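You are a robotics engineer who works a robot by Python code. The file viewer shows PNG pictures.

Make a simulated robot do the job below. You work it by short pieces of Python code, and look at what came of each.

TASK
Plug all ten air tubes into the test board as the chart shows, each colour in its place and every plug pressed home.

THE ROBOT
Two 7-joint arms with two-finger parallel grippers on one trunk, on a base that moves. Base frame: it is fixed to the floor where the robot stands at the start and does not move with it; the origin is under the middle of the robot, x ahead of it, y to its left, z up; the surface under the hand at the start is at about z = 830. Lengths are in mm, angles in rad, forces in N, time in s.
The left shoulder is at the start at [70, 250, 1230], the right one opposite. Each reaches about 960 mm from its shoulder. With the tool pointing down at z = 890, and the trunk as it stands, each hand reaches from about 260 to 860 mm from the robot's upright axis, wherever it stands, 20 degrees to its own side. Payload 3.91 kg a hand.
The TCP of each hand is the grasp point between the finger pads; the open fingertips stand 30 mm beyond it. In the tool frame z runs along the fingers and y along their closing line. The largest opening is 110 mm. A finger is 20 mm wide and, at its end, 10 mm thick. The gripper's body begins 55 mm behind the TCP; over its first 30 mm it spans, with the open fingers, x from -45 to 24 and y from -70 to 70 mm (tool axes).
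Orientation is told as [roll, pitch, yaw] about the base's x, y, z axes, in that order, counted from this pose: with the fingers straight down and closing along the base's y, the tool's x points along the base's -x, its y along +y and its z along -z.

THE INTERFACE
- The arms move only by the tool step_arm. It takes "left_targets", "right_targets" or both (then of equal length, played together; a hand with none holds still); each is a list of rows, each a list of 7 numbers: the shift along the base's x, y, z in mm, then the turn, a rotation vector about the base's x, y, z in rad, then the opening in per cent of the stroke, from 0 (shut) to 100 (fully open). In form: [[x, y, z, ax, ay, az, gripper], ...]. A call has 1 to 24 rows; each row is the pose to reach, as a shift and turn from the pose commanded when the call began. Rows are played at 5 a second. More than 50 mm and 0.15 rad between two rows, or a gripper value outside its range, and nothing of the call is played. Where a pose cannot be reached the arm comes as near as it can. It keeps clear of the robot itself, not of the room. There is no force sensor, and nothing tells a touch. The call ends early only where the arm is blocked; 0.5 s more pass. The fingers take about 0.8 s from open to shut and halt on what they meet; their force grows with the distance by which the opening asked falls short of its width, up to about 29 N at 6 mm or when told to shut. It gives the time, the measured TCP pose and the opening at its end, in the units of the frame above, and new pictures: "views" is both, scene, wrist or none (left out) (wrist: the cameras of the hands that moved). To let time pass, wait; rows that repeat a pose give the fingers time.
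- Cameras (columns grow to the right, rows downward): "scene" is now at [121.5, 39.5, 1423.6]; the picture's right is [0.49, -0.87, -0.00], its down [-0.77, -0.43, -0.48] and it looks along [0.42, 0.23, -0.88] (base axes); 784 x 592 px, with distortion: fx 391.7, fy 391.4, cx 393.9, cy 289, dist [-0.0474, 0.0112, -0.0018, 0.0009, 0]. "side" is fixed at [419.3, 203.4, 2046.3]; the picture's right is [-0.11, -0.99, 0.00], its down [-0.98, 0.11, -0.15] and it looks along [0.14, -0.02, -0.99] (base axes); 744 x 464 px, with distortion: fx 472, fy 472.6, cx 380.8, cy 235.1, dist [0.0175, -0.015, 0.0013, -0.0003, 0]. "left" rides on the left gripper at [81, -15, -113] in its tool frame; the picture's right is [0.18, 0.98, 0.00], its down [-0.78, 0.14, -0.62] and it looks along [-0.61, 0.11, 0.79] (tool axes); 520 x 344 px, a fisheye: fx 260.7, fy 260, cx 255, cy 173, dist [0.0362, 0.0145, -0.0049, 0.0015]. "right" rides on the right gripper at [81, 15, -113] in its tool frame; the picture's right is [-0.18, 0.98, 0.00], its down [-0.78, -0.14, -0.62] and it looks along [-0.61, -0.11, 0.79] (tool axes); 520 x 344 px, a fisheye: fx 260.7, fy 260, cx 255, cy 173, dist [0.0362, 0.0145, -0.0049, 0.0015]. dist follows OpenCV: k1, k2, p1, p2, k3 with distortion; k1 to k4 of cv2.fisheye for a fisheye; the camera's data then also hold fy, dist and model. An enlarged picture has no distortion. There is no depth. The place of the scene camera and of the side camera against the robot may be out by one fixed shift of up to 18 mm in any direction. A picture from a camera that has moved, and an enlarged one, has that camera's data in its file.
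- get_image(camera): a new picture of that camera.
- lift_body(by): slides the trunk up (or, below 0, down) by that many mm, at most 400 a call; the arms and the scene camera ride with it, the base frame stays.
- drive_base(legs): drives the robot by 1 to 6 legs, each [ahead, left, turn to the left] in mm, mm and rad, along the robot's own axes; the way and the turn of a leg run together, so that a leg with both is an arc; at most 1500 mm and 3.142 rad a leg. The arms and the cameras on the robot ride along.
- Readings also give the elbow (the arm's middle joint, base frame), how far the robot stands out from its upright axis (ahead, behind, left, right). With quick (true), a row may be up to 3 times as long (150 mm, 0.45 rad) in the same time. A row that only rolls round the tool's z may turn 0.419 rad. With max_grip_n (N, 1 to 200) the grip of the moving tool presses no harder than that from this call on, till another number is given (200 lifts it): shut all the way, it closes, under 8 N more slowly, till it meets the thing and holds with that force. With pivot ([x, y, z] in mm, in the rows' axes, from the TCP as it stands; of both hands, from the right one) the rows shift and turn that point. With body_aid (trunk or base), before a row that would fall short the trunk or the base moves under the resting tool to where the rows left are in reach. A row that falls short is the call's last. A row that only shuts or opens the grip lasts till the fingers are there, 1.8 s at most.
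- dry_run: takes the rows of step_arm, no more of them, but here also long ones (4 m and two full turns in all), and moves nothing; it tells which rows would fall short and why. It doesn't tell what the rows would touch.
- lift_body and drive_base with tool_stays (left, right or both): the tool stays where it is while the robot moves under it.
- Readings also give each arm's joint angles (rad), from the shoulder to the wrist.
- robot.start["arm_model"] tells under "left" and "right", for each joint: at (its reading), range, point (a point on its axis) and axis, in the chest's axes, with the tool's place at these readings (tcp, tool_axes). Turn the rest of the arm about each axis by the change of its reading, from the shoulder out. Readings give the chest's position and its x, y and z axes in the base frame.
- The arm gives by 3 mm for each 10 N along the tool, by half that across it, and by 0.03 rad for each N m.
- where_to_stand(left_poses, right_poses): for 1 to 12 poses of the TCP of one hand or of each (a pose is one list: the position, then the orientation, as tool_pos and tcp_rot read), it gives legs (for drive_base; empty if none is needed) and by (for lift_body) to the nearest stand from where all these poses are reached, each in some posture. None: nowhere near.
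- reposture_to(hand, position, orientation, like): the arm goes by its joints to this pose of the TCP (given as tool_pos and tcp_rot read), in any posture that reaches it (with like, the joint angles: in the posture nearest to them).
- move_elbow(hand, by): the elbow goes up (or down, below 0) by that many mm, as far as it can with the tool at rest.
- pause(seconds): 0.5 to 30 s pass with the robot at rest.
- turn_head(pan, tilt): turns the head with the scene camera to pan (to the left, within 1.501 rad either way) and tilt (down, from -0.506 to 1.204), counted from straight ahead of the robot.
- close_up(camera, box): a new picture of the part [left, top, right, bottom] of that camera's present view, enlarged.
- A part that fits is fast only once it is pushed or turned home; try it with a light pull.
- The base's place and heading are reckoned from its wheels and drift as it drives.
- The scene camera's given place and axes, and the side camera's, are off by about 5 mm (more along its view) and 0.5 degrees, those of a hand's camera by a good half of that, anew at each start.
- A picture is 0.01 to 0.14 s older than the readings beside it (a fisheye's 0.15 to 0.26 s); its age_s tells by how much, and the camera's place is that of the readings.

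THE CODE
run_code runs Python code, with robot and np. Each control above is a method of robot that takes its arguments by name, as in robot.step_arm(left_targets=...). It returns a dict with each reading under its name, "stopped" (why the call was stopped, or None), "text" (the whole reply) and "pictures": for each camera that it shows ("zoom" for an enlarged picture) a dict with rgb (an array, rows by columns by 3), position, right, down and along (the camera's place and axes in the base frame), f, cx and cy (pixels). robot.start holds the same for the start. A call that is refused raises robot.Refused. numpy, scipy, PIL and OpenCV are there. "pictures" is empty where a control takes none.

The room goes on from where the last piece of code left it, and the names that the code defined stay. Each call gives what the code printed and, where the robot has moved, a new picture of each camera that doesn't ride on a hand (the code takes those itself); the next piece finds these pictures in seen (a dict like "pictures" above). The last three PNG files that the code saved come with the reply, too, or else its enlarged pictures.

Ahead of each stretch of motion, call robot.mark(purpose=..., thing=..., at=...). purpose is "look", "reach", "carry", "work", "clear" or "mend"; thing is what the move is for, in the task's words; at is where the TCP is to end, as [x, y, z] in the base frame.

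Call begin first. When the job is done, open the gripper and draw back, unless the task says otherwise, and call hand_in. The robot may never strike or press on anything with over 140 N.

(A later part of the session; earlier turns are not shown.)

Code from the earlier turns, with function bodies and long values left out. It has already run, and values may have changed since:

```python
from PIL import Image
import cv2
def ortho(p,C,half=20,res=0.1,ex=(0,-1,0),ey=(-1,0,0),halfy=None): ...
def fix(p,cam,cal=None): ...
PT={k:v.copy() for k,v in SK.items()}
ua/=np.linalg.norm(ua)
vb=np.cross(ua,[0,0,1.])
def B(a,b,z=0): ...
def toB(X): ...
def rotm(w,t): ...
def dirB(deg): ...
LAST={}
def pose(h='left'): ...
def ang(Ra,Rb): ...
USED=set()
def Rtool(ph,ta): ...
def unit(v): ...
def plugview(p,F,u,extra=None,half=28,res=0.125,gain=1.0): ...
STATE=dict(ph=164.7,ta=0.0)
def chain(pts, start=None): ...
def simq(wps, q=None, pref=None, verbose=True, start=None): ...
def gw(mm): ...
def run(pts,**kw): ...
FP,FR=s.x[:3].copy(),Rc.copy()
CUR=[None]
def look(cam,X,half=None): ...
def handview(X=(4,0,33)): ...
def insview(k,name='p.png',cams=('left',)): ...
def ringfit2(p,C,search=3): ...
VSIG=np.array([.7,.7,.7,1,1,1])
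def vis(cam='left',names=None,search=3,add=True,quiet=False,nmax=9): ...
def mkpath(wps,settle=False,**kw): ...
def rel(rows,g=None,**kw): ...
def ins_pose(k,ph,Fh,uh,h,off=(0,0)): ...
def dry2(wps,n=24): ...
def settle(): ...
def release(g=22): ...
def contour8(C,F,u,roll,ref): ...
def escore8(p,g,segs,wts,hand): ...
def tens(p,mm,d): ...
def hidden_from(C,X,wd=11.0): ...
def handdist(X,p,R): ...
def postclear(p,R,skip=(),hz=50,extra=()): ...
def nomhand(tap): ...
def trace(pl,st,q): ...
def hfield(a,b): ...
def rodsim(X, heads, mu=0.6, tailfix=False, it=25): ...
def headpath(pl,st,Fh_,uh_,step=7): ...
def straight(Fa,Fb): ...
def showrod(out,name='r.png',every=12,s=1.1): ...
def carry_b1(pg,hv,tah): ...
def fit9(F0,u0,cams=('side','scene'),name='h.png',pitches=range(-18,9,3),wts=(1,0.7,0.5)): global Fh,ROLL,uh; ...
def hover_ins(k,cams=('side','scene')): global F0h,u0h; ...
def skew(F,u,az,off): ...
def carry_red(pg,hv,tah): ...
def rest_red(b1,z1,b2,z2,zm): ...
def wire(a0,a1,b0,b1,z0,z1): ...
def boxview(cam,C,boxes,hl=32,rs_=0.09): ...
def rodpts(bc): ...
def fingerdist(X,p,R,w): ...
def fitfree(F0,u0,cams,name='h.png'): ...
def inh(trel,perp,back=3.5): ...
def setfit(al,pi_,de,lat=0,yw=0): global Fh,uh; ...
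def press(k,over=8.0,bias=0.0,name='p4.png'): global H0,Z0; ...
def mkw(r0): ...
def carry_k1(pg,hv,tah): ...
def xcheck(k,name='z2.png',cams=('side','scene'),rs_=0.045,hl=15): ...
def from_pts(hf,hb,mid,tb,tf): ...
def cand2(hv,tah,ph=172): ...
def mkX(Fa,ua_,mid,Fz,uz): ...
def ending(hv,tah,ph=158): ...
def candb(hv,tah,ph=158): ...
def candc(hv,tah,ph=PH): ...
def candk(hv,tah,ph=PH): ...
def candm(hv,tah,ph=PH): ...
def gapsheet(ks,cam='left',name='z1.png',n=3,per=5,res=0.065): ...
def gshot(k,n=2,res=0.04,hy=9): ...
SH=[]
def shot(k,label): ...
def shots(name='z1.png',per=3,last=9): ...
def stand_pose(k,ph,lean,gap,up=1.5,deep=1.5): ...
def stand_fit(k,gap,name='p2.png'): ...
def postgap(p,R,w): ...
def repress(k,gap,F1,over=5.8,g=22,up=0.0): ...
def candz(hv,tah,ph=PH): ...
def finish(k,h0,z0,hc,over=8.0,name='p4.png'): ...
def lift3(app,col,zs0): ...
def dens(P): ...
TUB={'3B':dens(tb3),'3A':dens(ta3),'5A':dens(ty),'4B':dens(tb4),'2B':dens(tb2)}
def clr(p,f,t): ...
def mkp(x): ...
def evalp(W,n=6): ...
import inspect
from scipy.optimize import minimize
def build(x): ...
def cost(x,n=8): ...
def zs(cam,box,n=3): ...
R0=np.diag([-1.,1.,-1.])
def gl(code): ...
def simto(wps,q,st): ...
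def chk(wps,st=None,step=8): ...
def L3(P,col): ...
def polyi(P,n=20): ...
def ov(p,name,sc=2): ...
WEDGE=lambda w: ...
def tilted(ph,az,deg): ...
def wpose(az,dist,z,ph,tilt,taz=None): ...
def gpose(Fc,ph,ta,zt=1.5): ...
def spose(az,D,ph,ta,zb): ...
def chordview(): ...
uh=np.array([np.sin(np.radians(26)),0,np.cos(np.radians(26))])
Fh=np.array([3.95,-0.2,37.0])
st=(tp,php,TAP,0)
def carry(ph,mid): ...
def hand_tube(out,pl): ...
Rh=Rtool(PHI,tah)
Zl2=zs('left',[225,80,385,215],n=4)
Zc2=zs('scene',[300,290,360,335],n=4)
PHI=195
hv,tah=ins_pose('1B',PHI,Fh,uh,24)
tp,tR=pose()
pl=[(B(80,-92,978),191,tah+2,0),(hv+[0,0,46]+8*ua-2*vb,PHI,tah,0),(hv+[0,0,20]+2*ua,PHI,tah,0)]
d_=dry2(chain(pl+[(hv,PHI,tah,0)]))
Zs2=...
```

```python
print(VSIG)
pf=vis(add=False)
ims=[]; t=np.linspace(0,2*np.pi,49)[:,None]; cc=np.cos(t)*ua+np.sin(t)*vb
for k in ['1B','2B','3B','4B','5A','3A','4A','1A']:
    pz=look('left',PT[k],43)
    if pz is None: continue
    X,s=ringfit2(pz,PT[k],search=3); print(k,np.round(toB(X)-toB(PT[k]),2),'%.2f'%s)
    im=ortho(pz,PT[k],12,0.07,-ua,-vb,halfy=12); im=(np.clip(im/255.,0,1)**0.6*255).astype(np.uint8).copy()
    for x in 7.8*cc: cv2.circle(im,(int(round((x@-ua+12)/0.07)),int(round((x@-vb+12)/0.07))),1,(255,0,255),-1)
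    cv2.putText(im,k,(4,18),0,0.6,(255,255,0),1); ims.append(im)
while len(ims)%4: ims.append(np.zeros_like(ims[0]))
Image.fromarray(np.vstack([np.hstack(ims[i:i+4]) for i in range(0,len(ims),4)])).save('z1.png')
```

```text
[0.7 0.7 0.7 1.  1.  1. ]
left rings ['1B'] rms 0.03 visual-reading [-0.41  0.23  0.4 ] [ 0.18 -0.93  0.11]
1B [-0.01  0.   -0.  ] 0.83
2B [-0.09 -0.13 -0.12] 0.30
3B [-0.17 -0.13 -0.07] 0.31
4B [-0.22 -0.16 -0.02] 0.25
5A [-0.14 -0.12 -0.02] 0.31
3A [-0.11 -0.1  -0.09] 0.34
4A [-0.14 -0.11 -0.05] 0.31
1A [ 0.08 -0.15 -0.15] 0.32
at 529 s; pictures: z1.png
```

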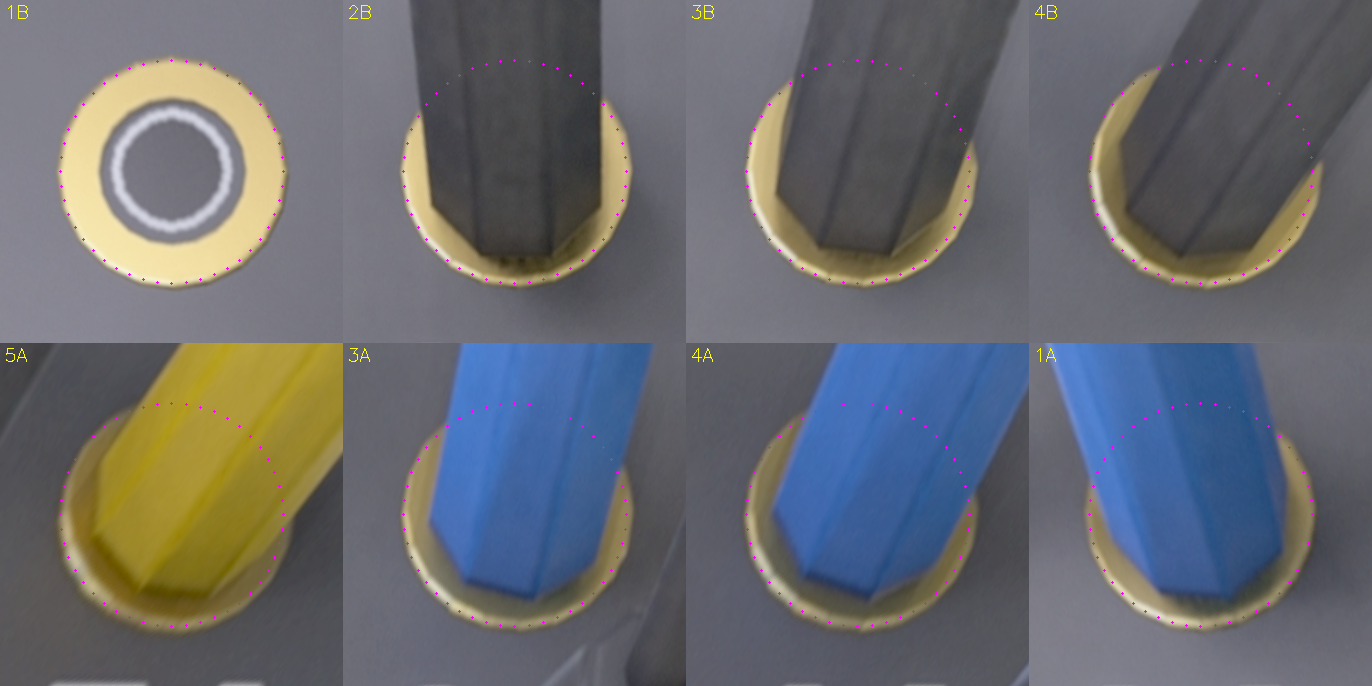

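```python
hv,tah=ins_pose('1B',PHI,Fh,uh,20)
ok=run([(hv,PHI,tah,0)],vmax=9,settle=True); settle(); vis(add=False)
F0h,u0h=Fh.copy(),uh.copy(); x_=fit9(F0h,u0h,cams=('side',),pitches=range(-8,9,2),wts=(1,0.4)); print(Fh,np.degrees(np.arctan2(uh[0],uh[2]))); insview('1B')
Zs2=zs('side',[365,225,455,300],n=3); Image.fromarray((np.clip(Zs2['rgb']/255.,0,1)**0.6*255).astype(np.uint8)).resize((1116,693),Image.LANCZOS).save('z2.png')
```

```text
err [ 0.9   1.23 -2.14] [ 0.11 -0.18  4.68]
t 530.5 left [495.3, 84.2, 917.4] [0.0, -0.454, 0.533] w 11.7 q [0.194, 0.606, -0.948, 2.143, 0.049, -1.717, 1.534] elbow [237.4, 361.4, 1053.2] chest [93.8, -104.3, 1381.1]
left rings ['1B'] rms 0.04 visual-reading [-0.16  0.25  0.68] [-0.29 -1.43 -0.31]
-8 along -0.3 roll 38 hand 0.569 depth 1.5 [0.39] total 0.722
-6 along -0.3 roll 30 hand 0.592 depth 1.5 [0.37] total 0.740
-4 along 0.1 roll 18 hand 0.566 depth 1.5 [0.42] total 0.732
-2 along 0.9 roll 14 hand 0.559 depth 1.5 [0.41] total 0.721
0 along 1.1 roll 15 hand 0.516 depth 1.5 [0.4] total 0.675
2 along 0.2 roll 25 hand 0.489 depth 0.0 [0.4] total 0.646
4 along 0.6 roll 22 hand 0.468 depth 0.5 [0.39] total 0.623
6 along 0.8 roll 22 hand 0.450 depth 0.0 [0.38] total 0.602
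8 along 1.4 roll 17 hand 0.457 depth 0.5 [0.37] total 0.603
[(np.float64(0.744), -5.7, 1.5), (np.float64(0.739), -7.1, 1.2), (np.float64(0.728), -6.2, 1.4)]
along 0.01 pitch -5.7 roll 17 lat -0.56 yaw 0.1 depth 1.50 corner behind face 3.5
[ 4.54 -0.35 37.51] 31.650042051812004
tip-socket (a,b,z) [ 0.62 -0.38  5.7 ] face h 17.94 tilt [-84.01 -48.82]
at 531 s; pictures: scene, side, h.png, p.png, z2.png
```

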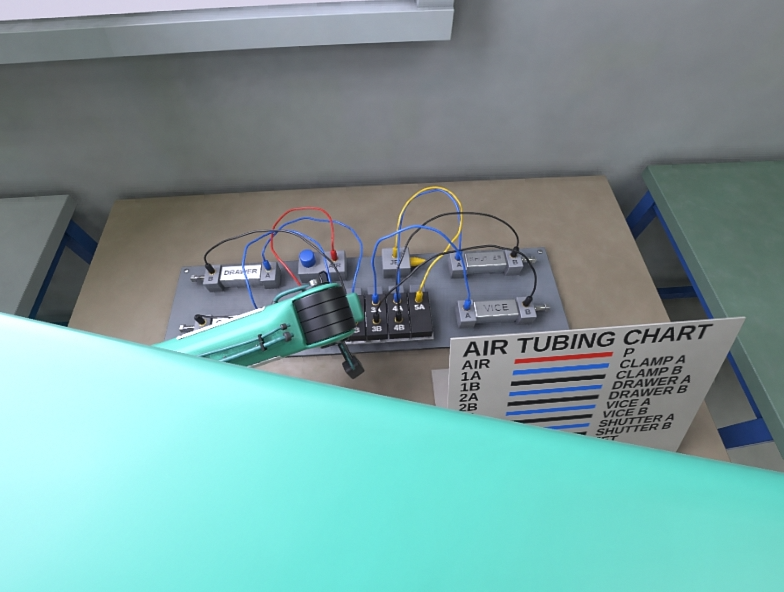

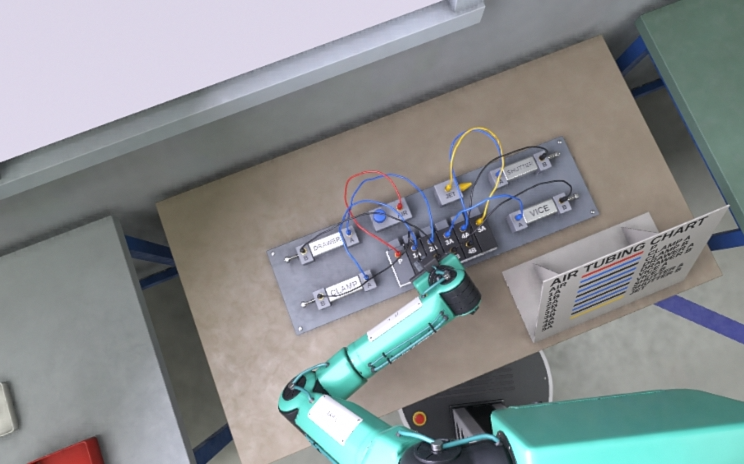

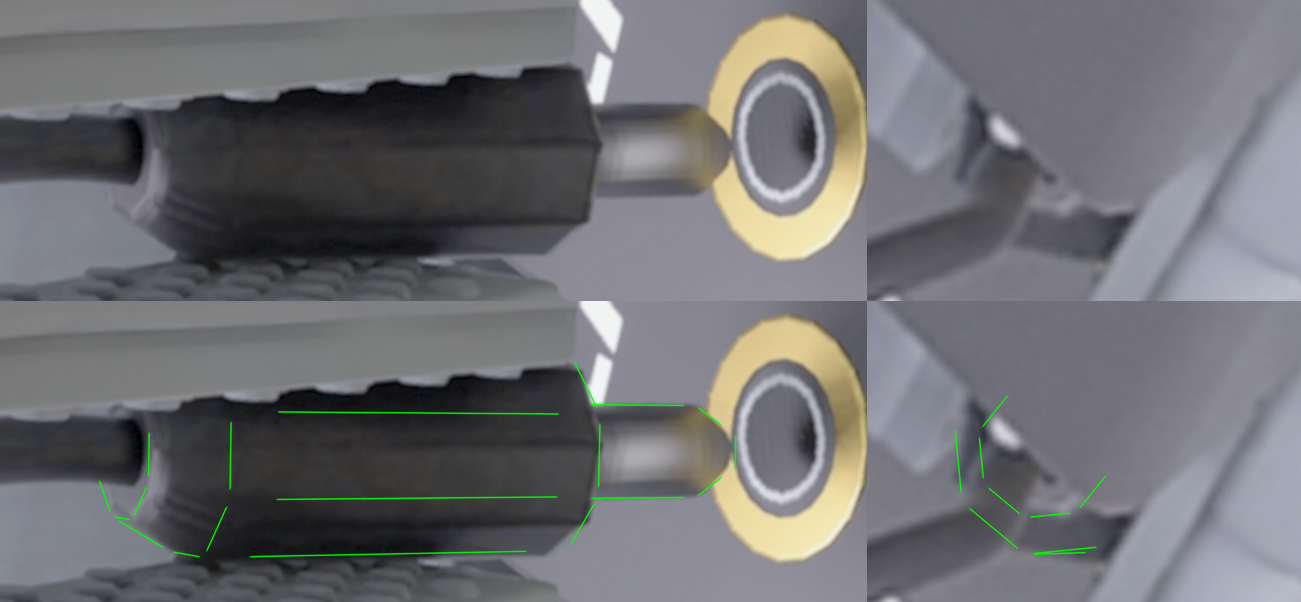

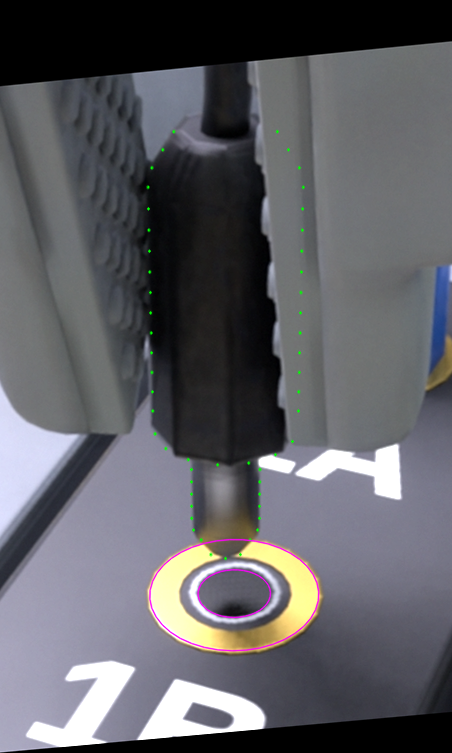

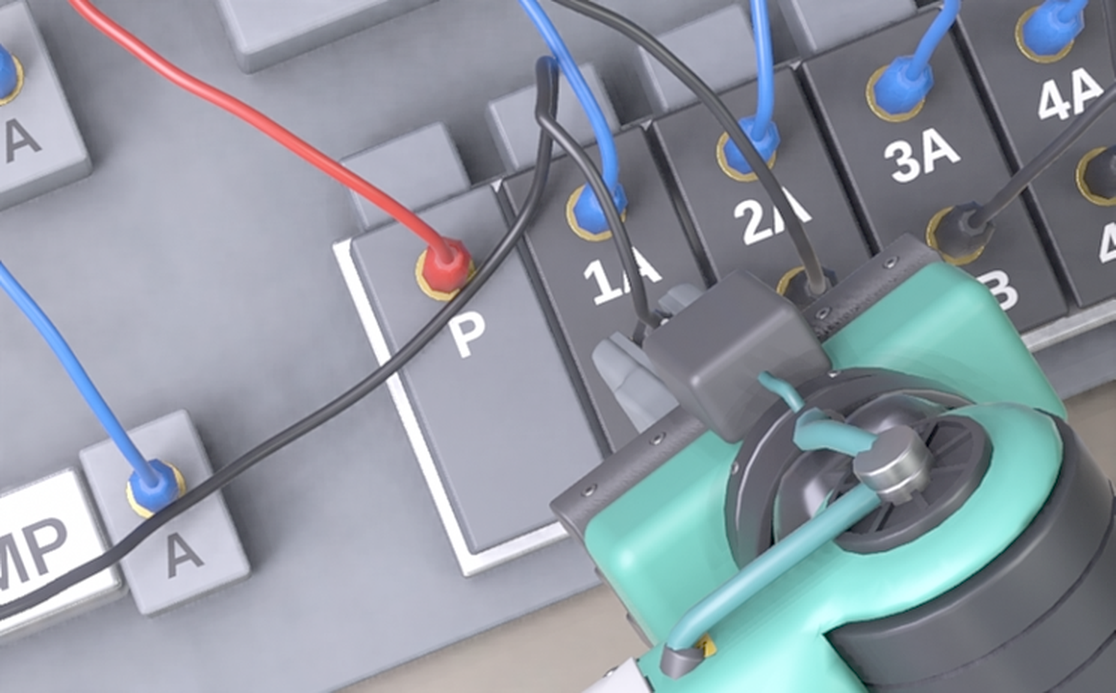

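```python
src=inspect.getsource(contour8).replace('def contour8','def contour8b').replace('if c<0.6','if c<0.85').replace('else 0.4)','else 1.0)'); exec(src)
Y_=np.array([0,1.,0]); F00=np.array([3.95,0,37.0]); u00=np.array([np.sin(np.radians(28)),0,np.cos(np.radians(28))])
hvw=handview(F00-8*u00); hvw['rgb']=np.mean([hvw['rgb']]+[handview(F00-8*u00)['rgb'] for i in range(7)],0).astype(np.uint8)
hvg=dict(hvw); hvg['rgb']=(np.clip(hvw['rgb']/255.,0,1)**0.6*255).astype(np.uint8)
GG=[tens(hvg,0.28,165),tens(hvg,0.14,165)]; w_=unit(F00-16*u00-FP)
def mkf(x,pi_):
    u_=unit(rotm(Y_,np.radians(pi_))@u00+Y_*np.radians(x[3])); return F00-10*u00+(10+x[0])*u_+x[2]*Y_+x[4]*w_,u_
def scf(x,pi_,g):
    F_,u_=mkf(x,pi_); return -escore8(hvg,g,*contour8b(FP,F_,u_,x[1],Y_),lambda X:hidden_from(FP,X,11.7))
res=[]
for pi_ in range(-6,9,2):
    best=None
    for r0 in (-8,-2,4):
        for a0 in (-0.7,0,0.7):
            x=np.array([a0,r0,-0.4,0.])
            for g,k_ in zip(GG,(1,0.4)): r=minimize(lambda x:scf([*x,0],pi_,g),x,method='Nelder-Mead',options=dict(initial_simplex=np.vstack([x,x+np.diag([.4,3,.3,1])*k_]),xatol=0.03,fatol=1e-4)); x=r.x
            if best is None or r.fun<best[0]: best=(r.fun,pi_,x)
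    res.append(best); F_,u_=mkf([*best[2],0],pi_); print(28+pi_,'%.3f'%-best[0],np.round(best[2],2),'face',F_,'tip',F_+11*u_)
_,pi_,x=min(res,key=lambda t:t[0]); F_,u_=mkf([*x,0],pi_)
Cc=F_-8*u_; wv=unit(Cc-FP); nn=unit(np.cross(u_,wv)); ex=np.cross(wv,nn); ex*=np.sign(ex@u_); nn=np.cross(wv,ex); hl,hw,rs_=24,9,0.04
im=ortho(hvw,Cc,hl,rs_,ex,nn,halfy=hw); im=(np.clip(im/255.,0,1)**0.45*255).astype(np.uint8); im2=im.copy()
for s_ in contour8b(FP,F_,u_,x[1],Y_)[0]:
    d=s_-FP; Yq=FP+d*((Cc-FP)@wv/(d@wv))[:,None]-Cc; q=np.stack([(Yq@ex+hl)/rs_,(Yq@nn+hw)/rs_],1); cv2.polylines(im2,[np.round(q*16).astype(np.int32)],False,(0,255,0),1,cv2.LINE_AA,4)
Image.fromarray(np.vstack([im,im2])).save('h.png')
```

```text
22 0.474 [ 0.73 -8.68 -0.42  1.25] face [ 3.27 -0.19 38.11] tip [ 7.39  0.05 48.31]
24 0.479 [ 0.26 -6.32 -0.56  1.32] face [ 3.43 -0.32 37.55] tip [ 7.9  -0.07 47.59]
26 0.489 [ 1.65 -5.06 -0.84  1.99] face [ 4.36 -0.43 38.63] tip [ 9.18 -0.05 48.51]
28 0.528 [ 0.78 -6.78 -0.54  0.68] face [ 4.32 -0.41 37.69] tip [ 9.48 -0.28 47.4 ]
30 0.548 [ 0.68 -6.98 -0.53  0.4 ] face [ 4.59 -0.46 37.42] tip [10.09 -0.38 46.94]
32 0.560 [ 0.51 -6.25 -0.58  0.5 ] face [ 4.83 -0.49 37.09] tip [10.66 -0.4  46.42]
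34 0.537 [ 0.31 -5.16 -0.85  1.22] face [ 5.02 -0.63 36.71] tip [11.17 -0.4  45.83]
36 0.511 [ 0.27 -6.05 -0.81  1.27] face [ 5.29 -0.58 36.48] tip [11.75 -0.34 45.37]
at 531 s; pictures: h.png
```

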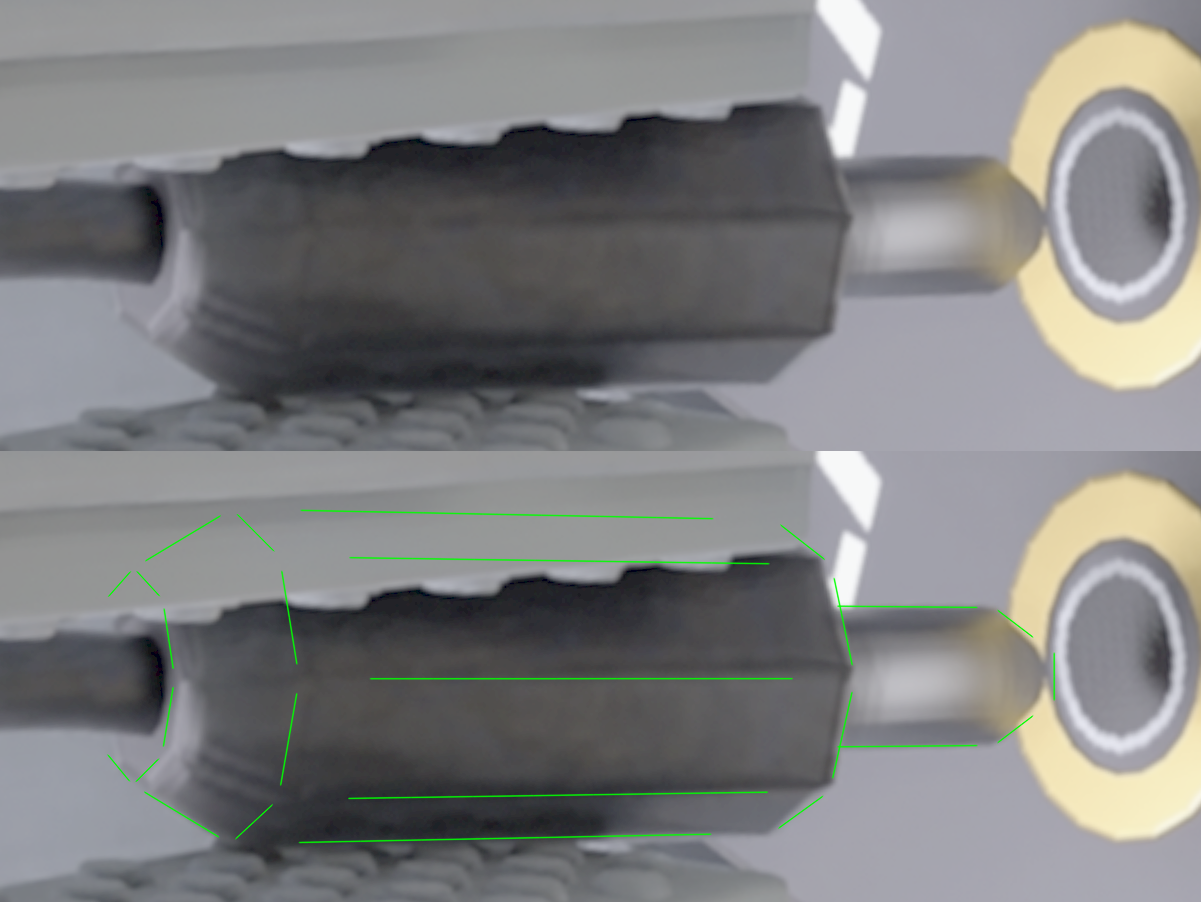

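```python
uh=unit(np.array([np.sin(np.radians(29)),-0.008,np.cos(np.radians(29))])); Fh=np.array([4.1,-0.4,38.05])
_finish=finish
def finish(k,h0,z0,hc,over=8.0,name='p4.png'): return 'lead-in done'
vis(add=False); print(press('1B')); finish=_finish
settle(); vis(add=False,names=['1B']); insview('1B'); SH.clear(); shot('1B','lead-in'); shots()
```

```text
left rings ['1B'] rms 0.04 visual-reading [-0.15  0.25  0.68] [-0.29 -1.43 -0.31]
t 532.4 left [493.3, 82.6, 909.8] [0.004, -0.506, 0.531] w 11.7 q [0.18, 0.595, -0.981, 2.124, -0.033, -1.702, 1.553] elbow [230.9, 358.5, 1050.0] chest [93.4, -104.4, 1381.2]
lead-in face height 10.66
left rings ['1B'] rms 0.10 visual-reading [-0.75 -0.93 -1.13] [-1.33 -0.56 -0.51]
tip-socket (a,b,z) [-0.34  0.01 -3.46] face h 8.84 tilt [ 2.73 -5.28]
False
left rings ['1B'] rms 0.10 visual-reading [-0.75 -0.91 -1.1 ] [-1.37 -0.62 -0.54]
tip-socket (a,b,z) [-0.42 -0.01 -3.42] face h 8.88 tilt [ 2.78 -5.32]
at 533 s; pictures: scene, side, p4.png, p.png, z1.png
```

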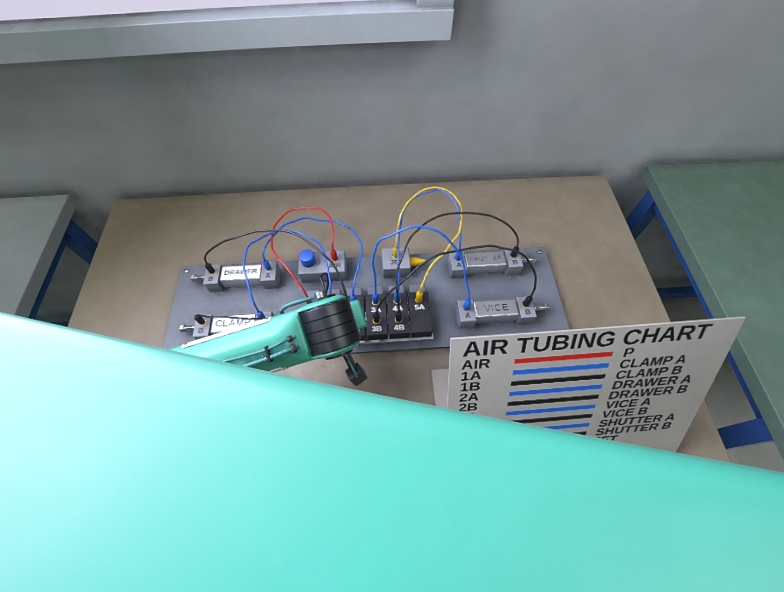

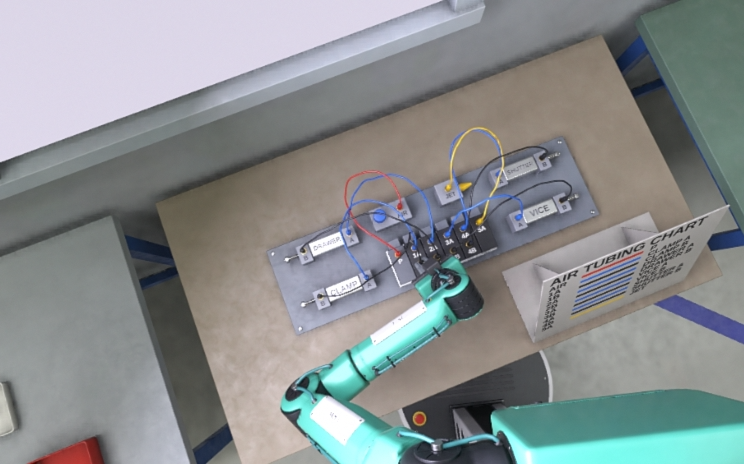

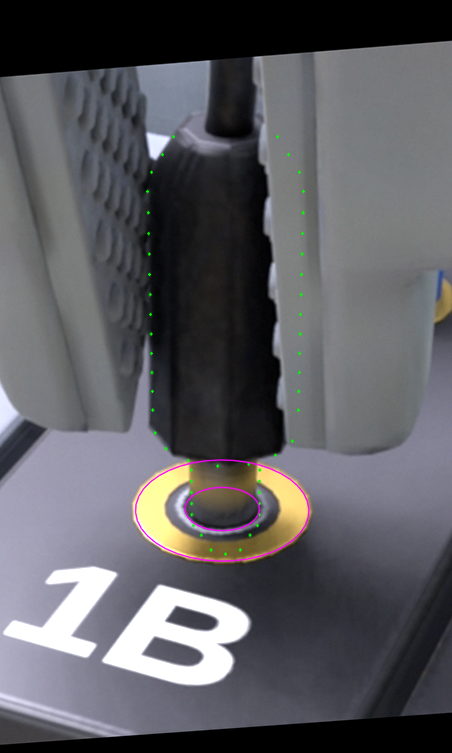

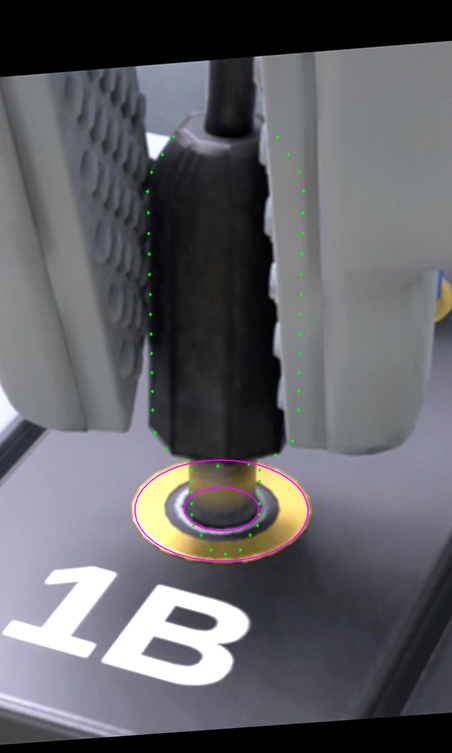

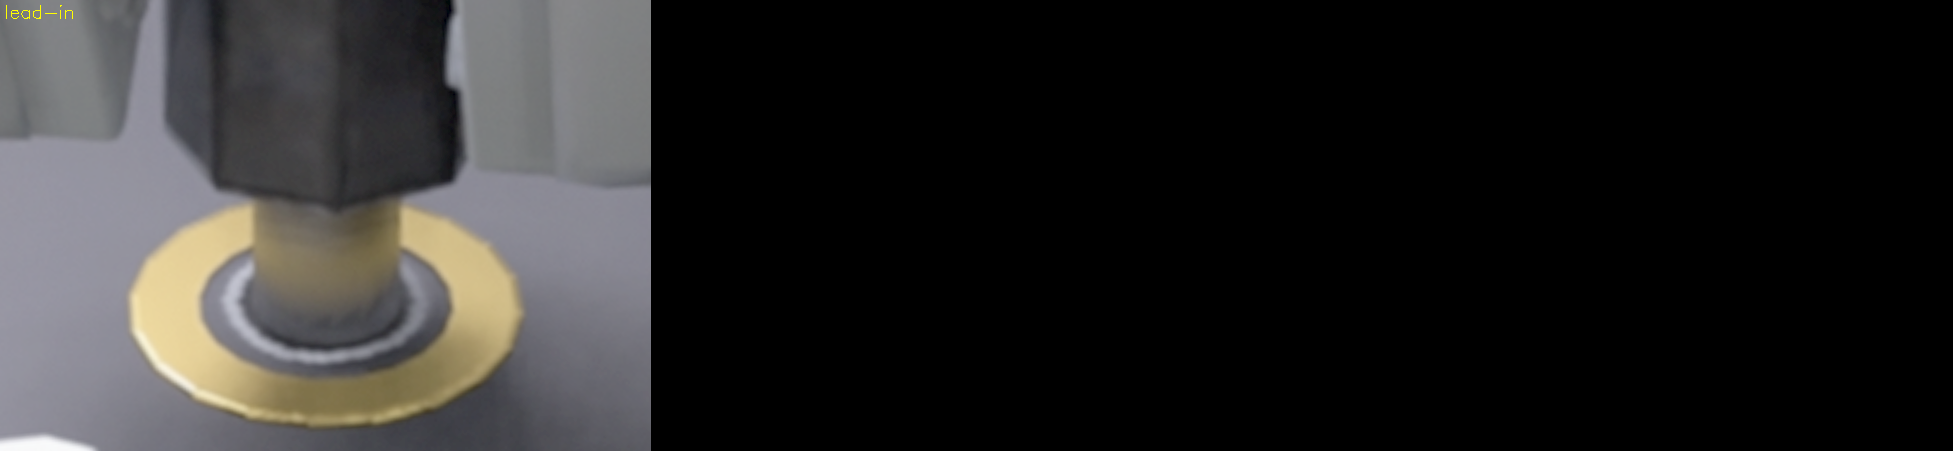

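```python
robot.mark(purpose='work',thing='press the black plug home in 1B',at=list(map(float,pose()[0]-[0,0,9])))
SH.clear(); zc0=pose()[0][2]
rel([[0,0,x-7.5] for x in (3,-1.5,-5,-7,-7)]); USED.add('1B'); print('moved',pose()[0][2]-zc0); shot('1B','pressed'); shots()
CUR[0]=None; hv2=handview(Fh-8*uh); Image.fromarray(np.hstack([np.ascontiguousarray(np.rot90(plugview(h_,Fh,uh,res=0.07,gain=1.6),-1)) for h_ in (hvw,hv2)])).save('p.png')
```

```text
t 534.5 left [492.6, 81.5, 899.3] [0.001, -0.513, 0.531] w 11.8 q [0.182, 0.597, -0.998, 2.101, -0.045, -1.679, 1.569] elbow [231.8, 358.9, 1049.8] chest [92.2, -104.9, 1381.7]
moved -10.5
at 535 s; pictures: scene, side, z1.png, p.png
```

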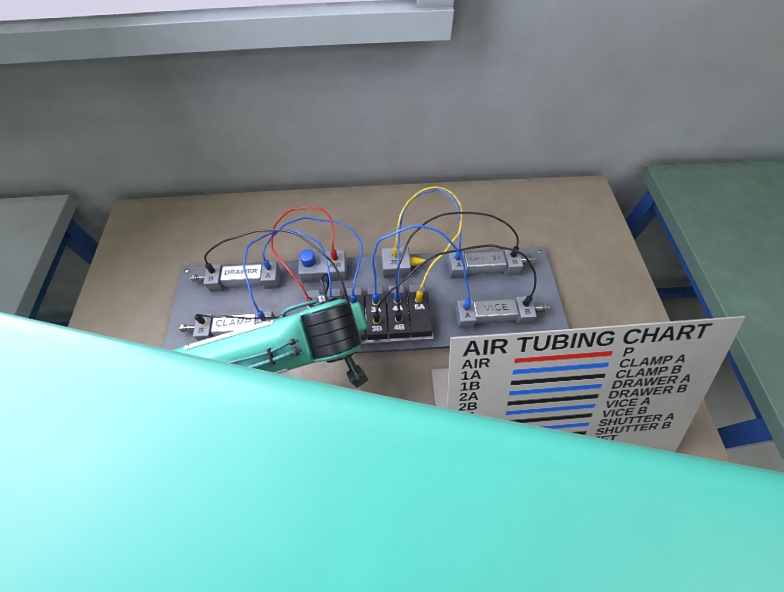

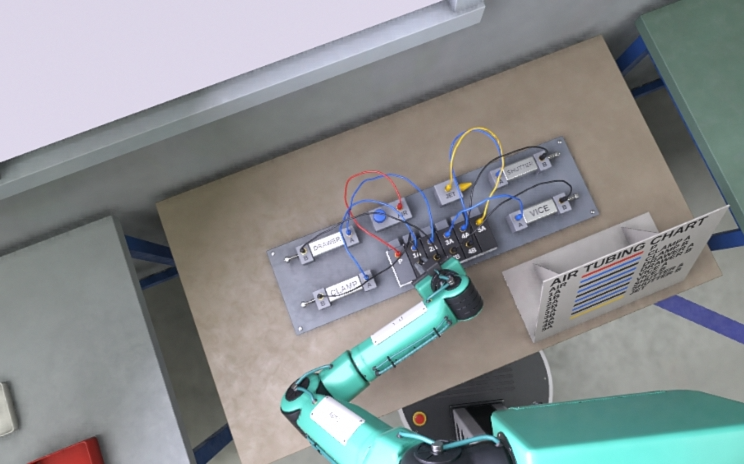

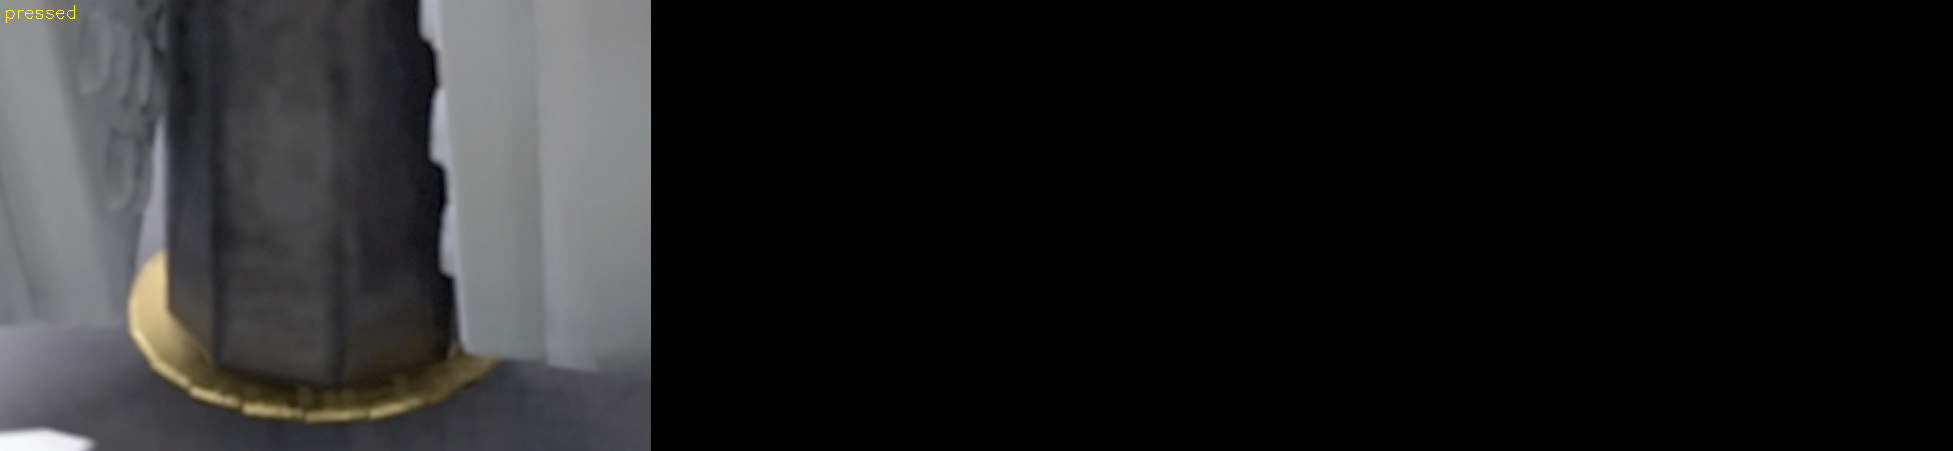

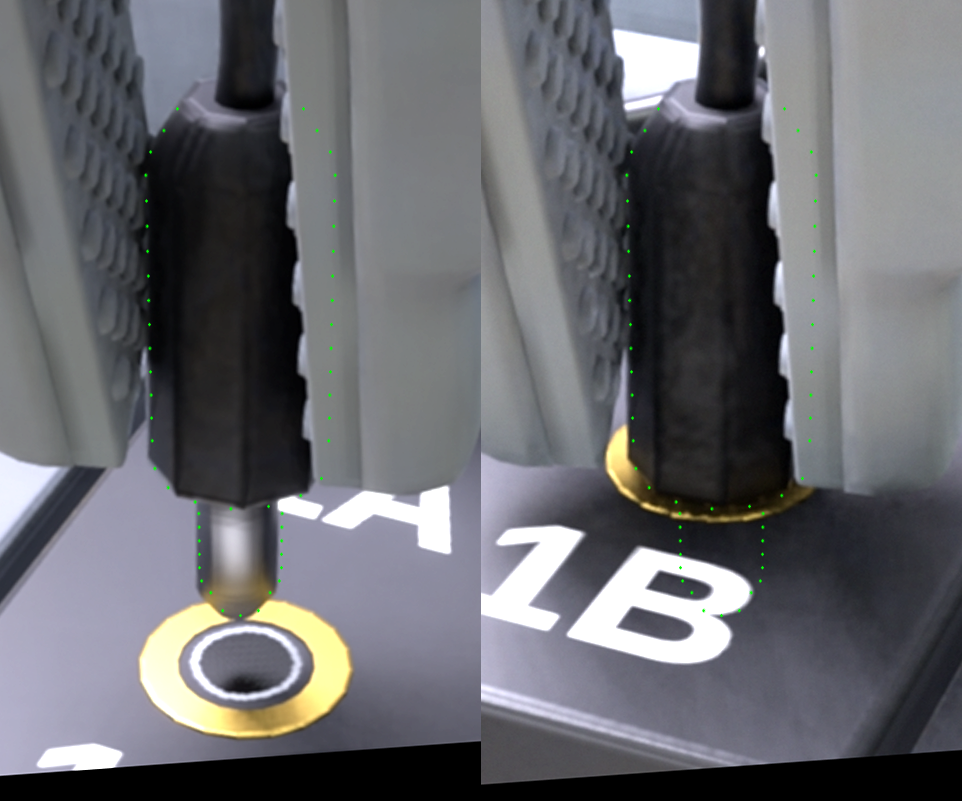

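```python
robot.mark(purpose='work',thing='light pull on the plug in 1B',at=list(map(float,pose()[0])))
zc1=pose()[0][2]; rel([[0,0,4],[0,0,7],[0,0,7.9],[0,0,7.9]]); print('moved',pose()[0][2]-zc1); shot('1B','pull'); shots()
```

```text
t 535.4 left [493.0, 81.8, 899.5] [0.003, -0.5, 0.528] w 11.8 q [0.182, 0.599, -0.993, 2.107, -0.031, -1.682, 1.562] elbow [231.8, 358.9, 1049.8] chest [93.0, -103.9, 1380.4]
moved 0.20000000000004547
at 535 s; pictures: scene, side, z1.png
```

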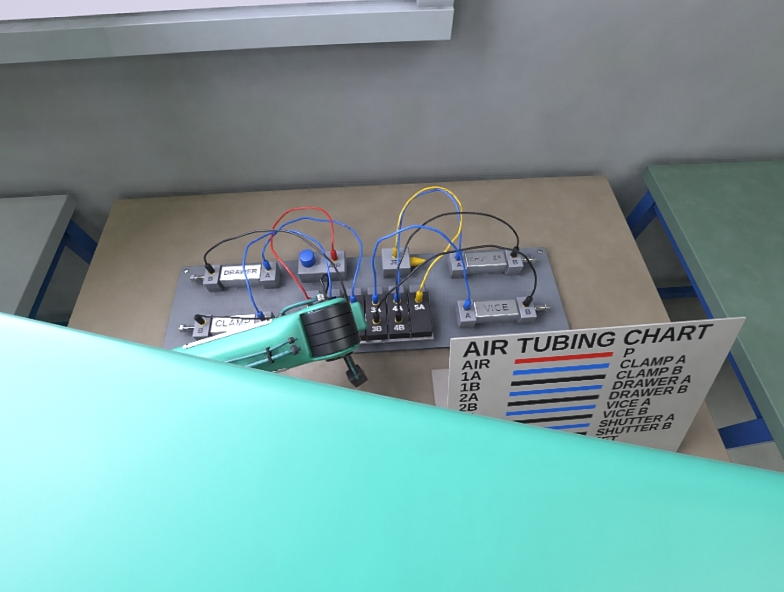

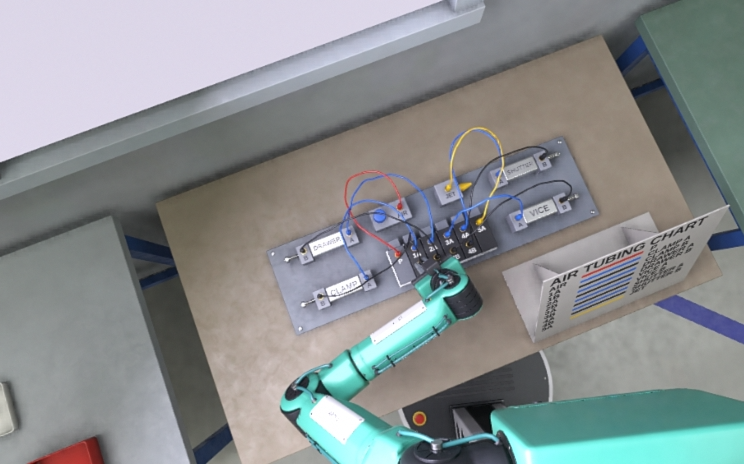

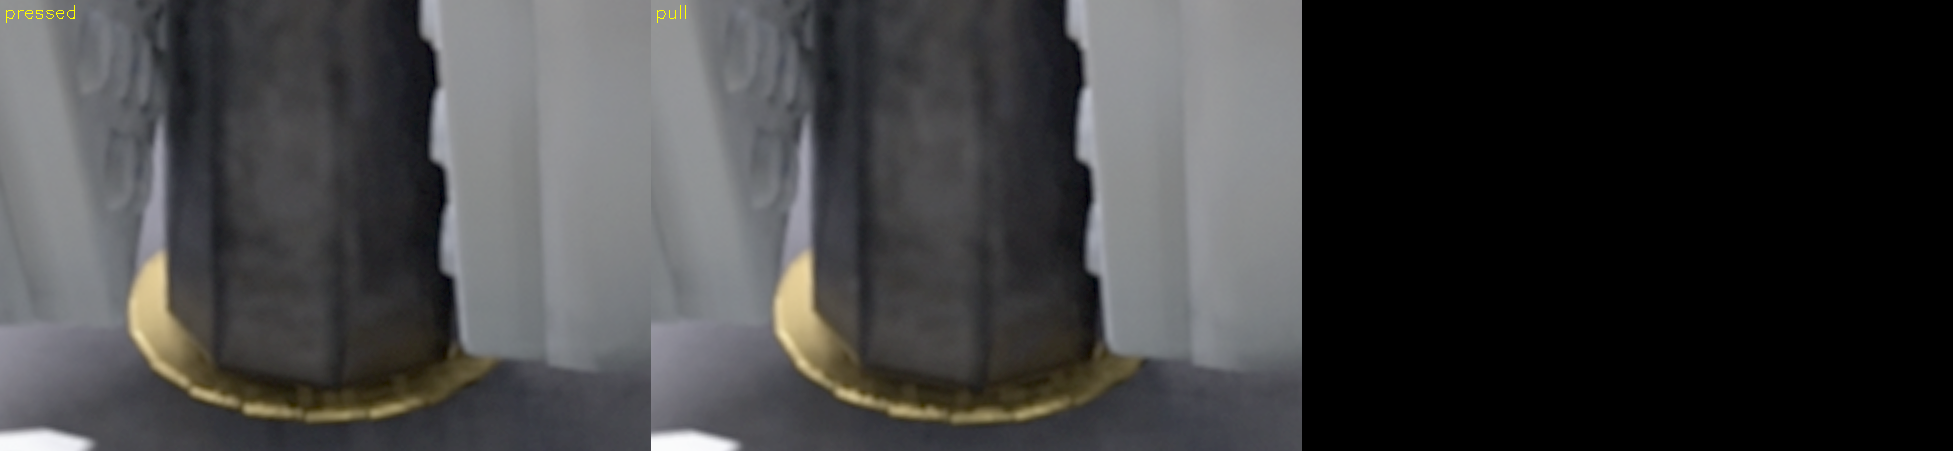

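```python
assert np.allclose(R0,np.diag([-1,1,-1]))
release(22); tp,tR=pose(); f_,t_=STATE['ph'],STATE['ta']; print(f_,t_,np.degrees(ang(tR,Rtool(f_,t_))))
g22=gw(22); pl=[(tp+26*dirB(f_)+[0,0,9],f_,t_,g22),(tp+62*dirB(188)+[0,0,14],f_-8,t_-4,g22)]
path_=mkpath([(tp,tR,0)]+chain(pl),vmax=4,wmax=0.04,ease=(1,1)); print([postgap(p,R,22) for p,R,_ in path_[::3]]); simq(chain(pl))
ok=run(pl,vmax=14,settle=True); settle(); print(toB(pose()[0]))
im=robot.get_image(camera='left')['pictures']['left']['rgb']; Image.fromarray(im).resize((1040,688),Image.LANCZOS).save('p1.png')
gapsheet(['CLB','CLA','P','1A','1B','2A','2B','3A','3B','4A','4B','5A','VIA','DRA','DRB'],cam='left',name='z1.png')
```

```text
t 536.0 left [493.5, 82.3, 902.4] [0.005, -0.5, 0.528] w 21.4 q [0.183, 0.599, -0.991, 2.108, -0.03, -1.688, 1.562] elbow [231.8, 358.9, 1049.8] chest [93.9, -103.8, 1379.6]
195 -29.000000000000004 0.4487416427295119
[(5.4, '1B'), (6.4, '1B'), (13.1, '1B'), (20.3, '2B'), (29.3, '2B'), (39.6, '2B')]
sim q [ 0.12  0.62 -1.12  2.23 -0.2  -1.69  1.54] margins [1.27 0.99 1.45 0.29 2.66 0.28 1.43] worst 0.0 elbow [ 408.96 -256.55 1049.43]
err [-0.64 -0.51 -2.3 ] [-3.48 -2.56  1.58]
t 537.8 left [435.9, 57.3, 914.1] [-0.005, -0.577, 0.393] w 21.4 q [0.129, 0.625, -1.136, 2.229, -0.209, -1.696, 1.559] elbow [210.1, 369.7, 1049.6] chest [92.1, -105.0, 1380.0]
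[  53.44 -117.42  914.  ]
at 538 s; pictures: scene, side, p1.png, z1.png
```

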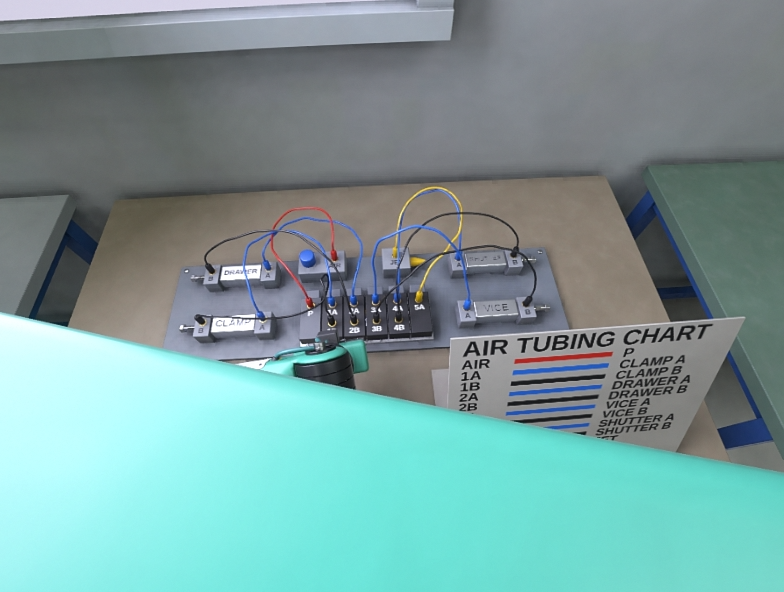

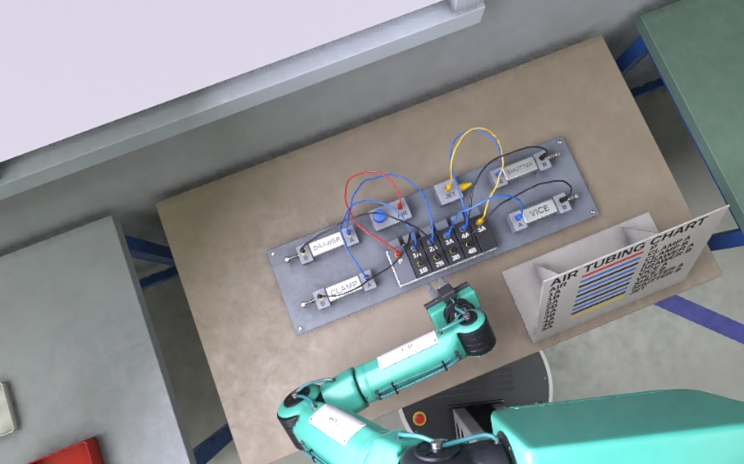

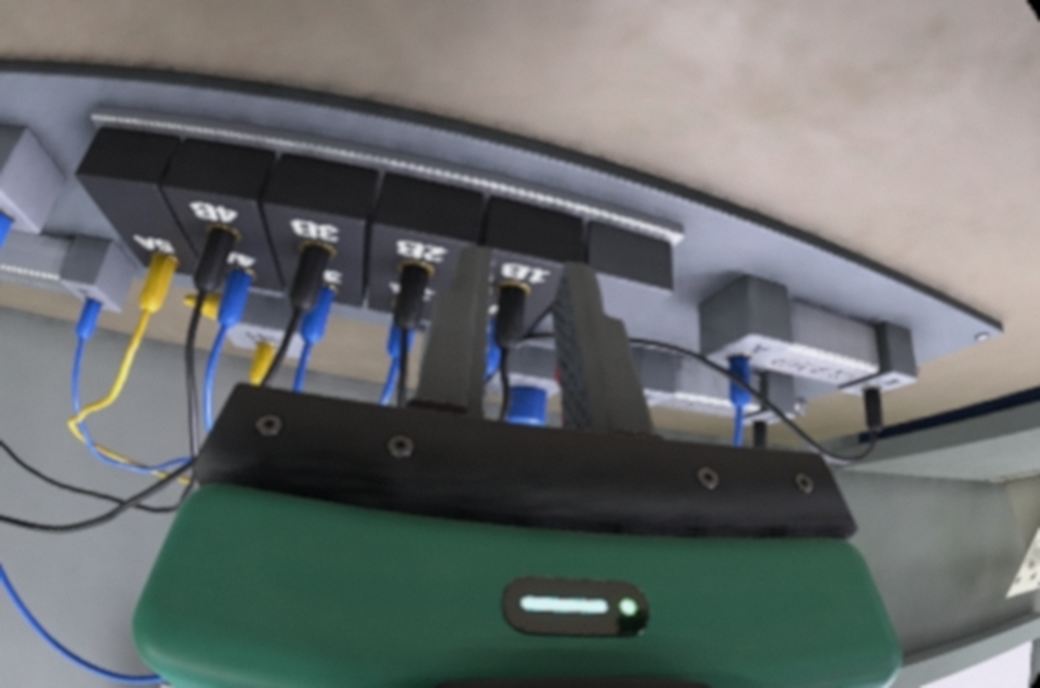

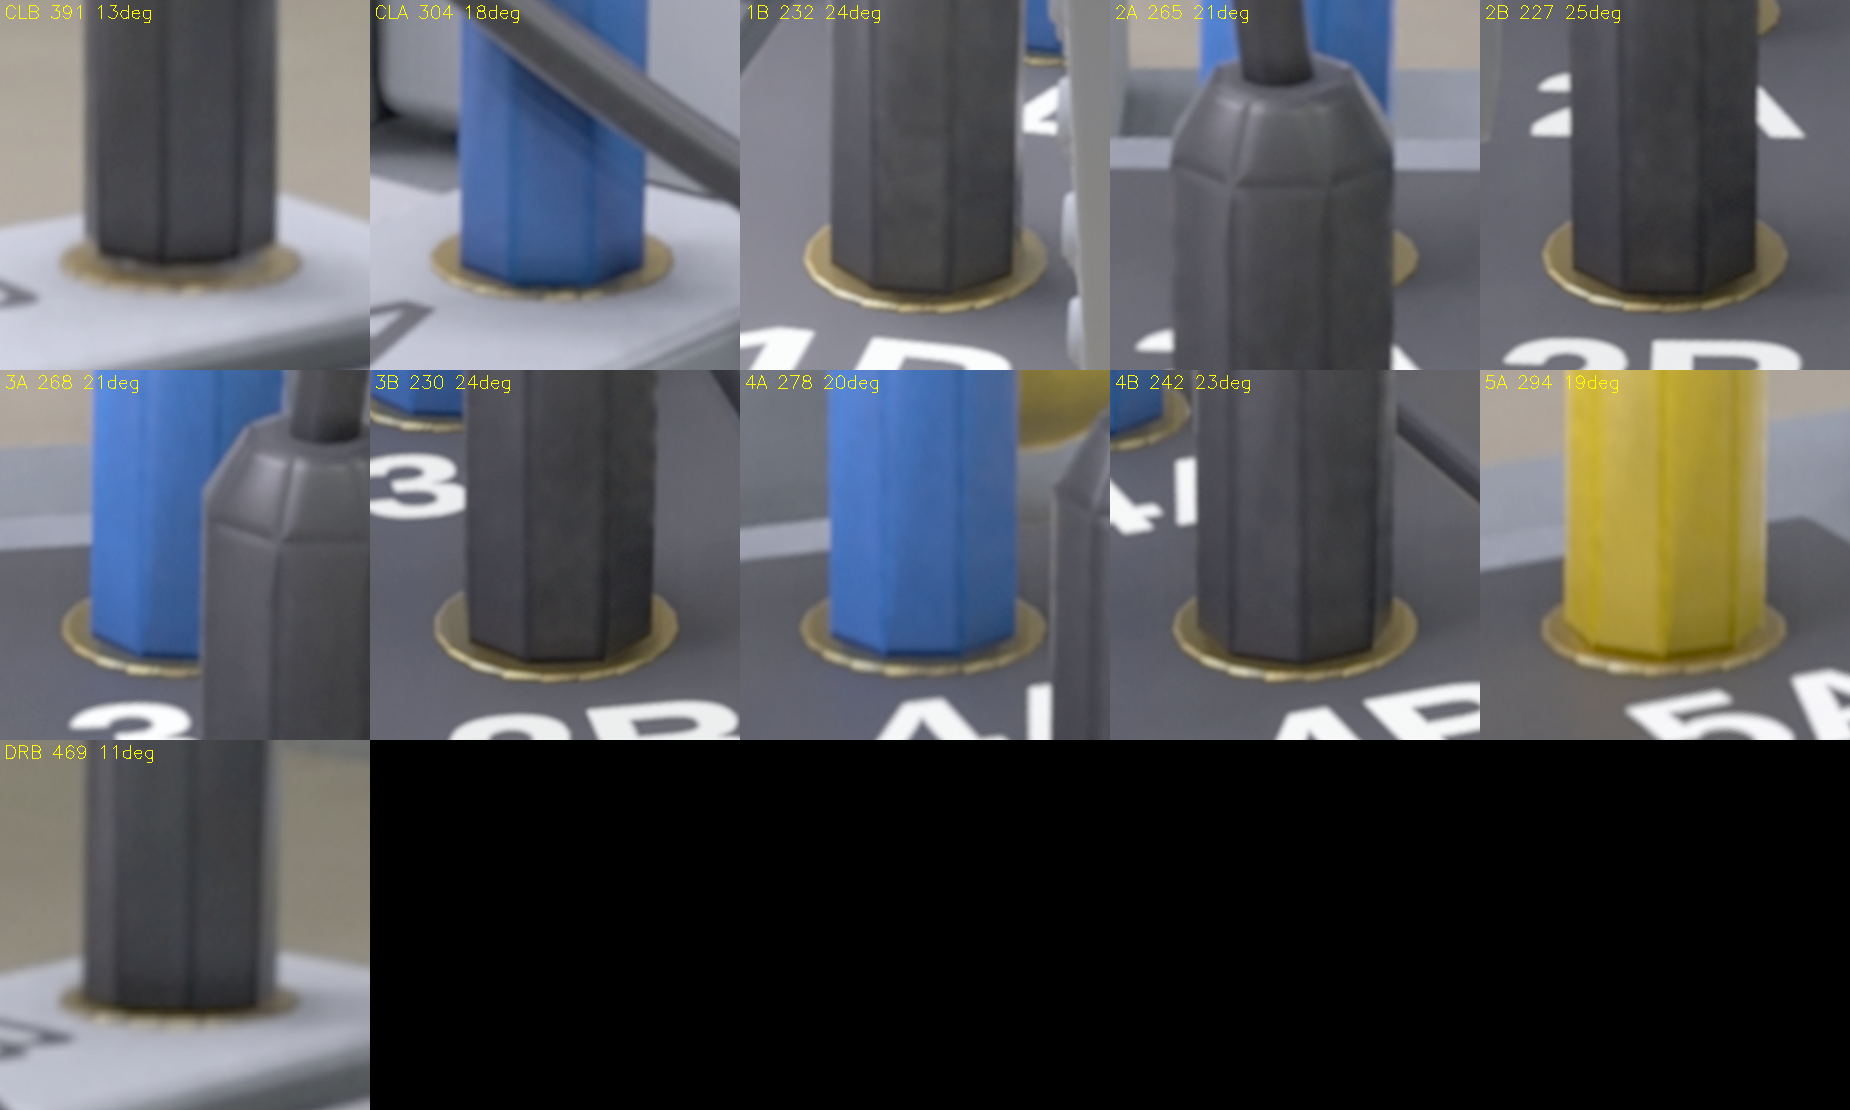

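```python
gapsheet(['CLB','CLA','DRA','DRB','AIR','P','1A','2A','JET','SHA','SHB','VIA','VIB','3A','5A'],cam='scene',name='z1.png',n=4)
Zs2=zs('side',[300,225,450,320],n=3); Image.fromarray((np.clip(Zs2['rgb']/255.,0,1)**0.7*255).astype(np.uint8)).resize((1116,693),Image.LANCZOS).save('z2.png'); Zs2f=fix(Zs2,'side')
Zc2=zs('scene',[185,255,355,355],n=3); Image.fromarray(Zc2['rgb']).resize((1176,888),Image.LANCZOS).save('z3.png'); Zc2f=fix(Zc2,'scene')
```

```text
at 538 s; pictures: z1.png, z2.png, z3.png
```

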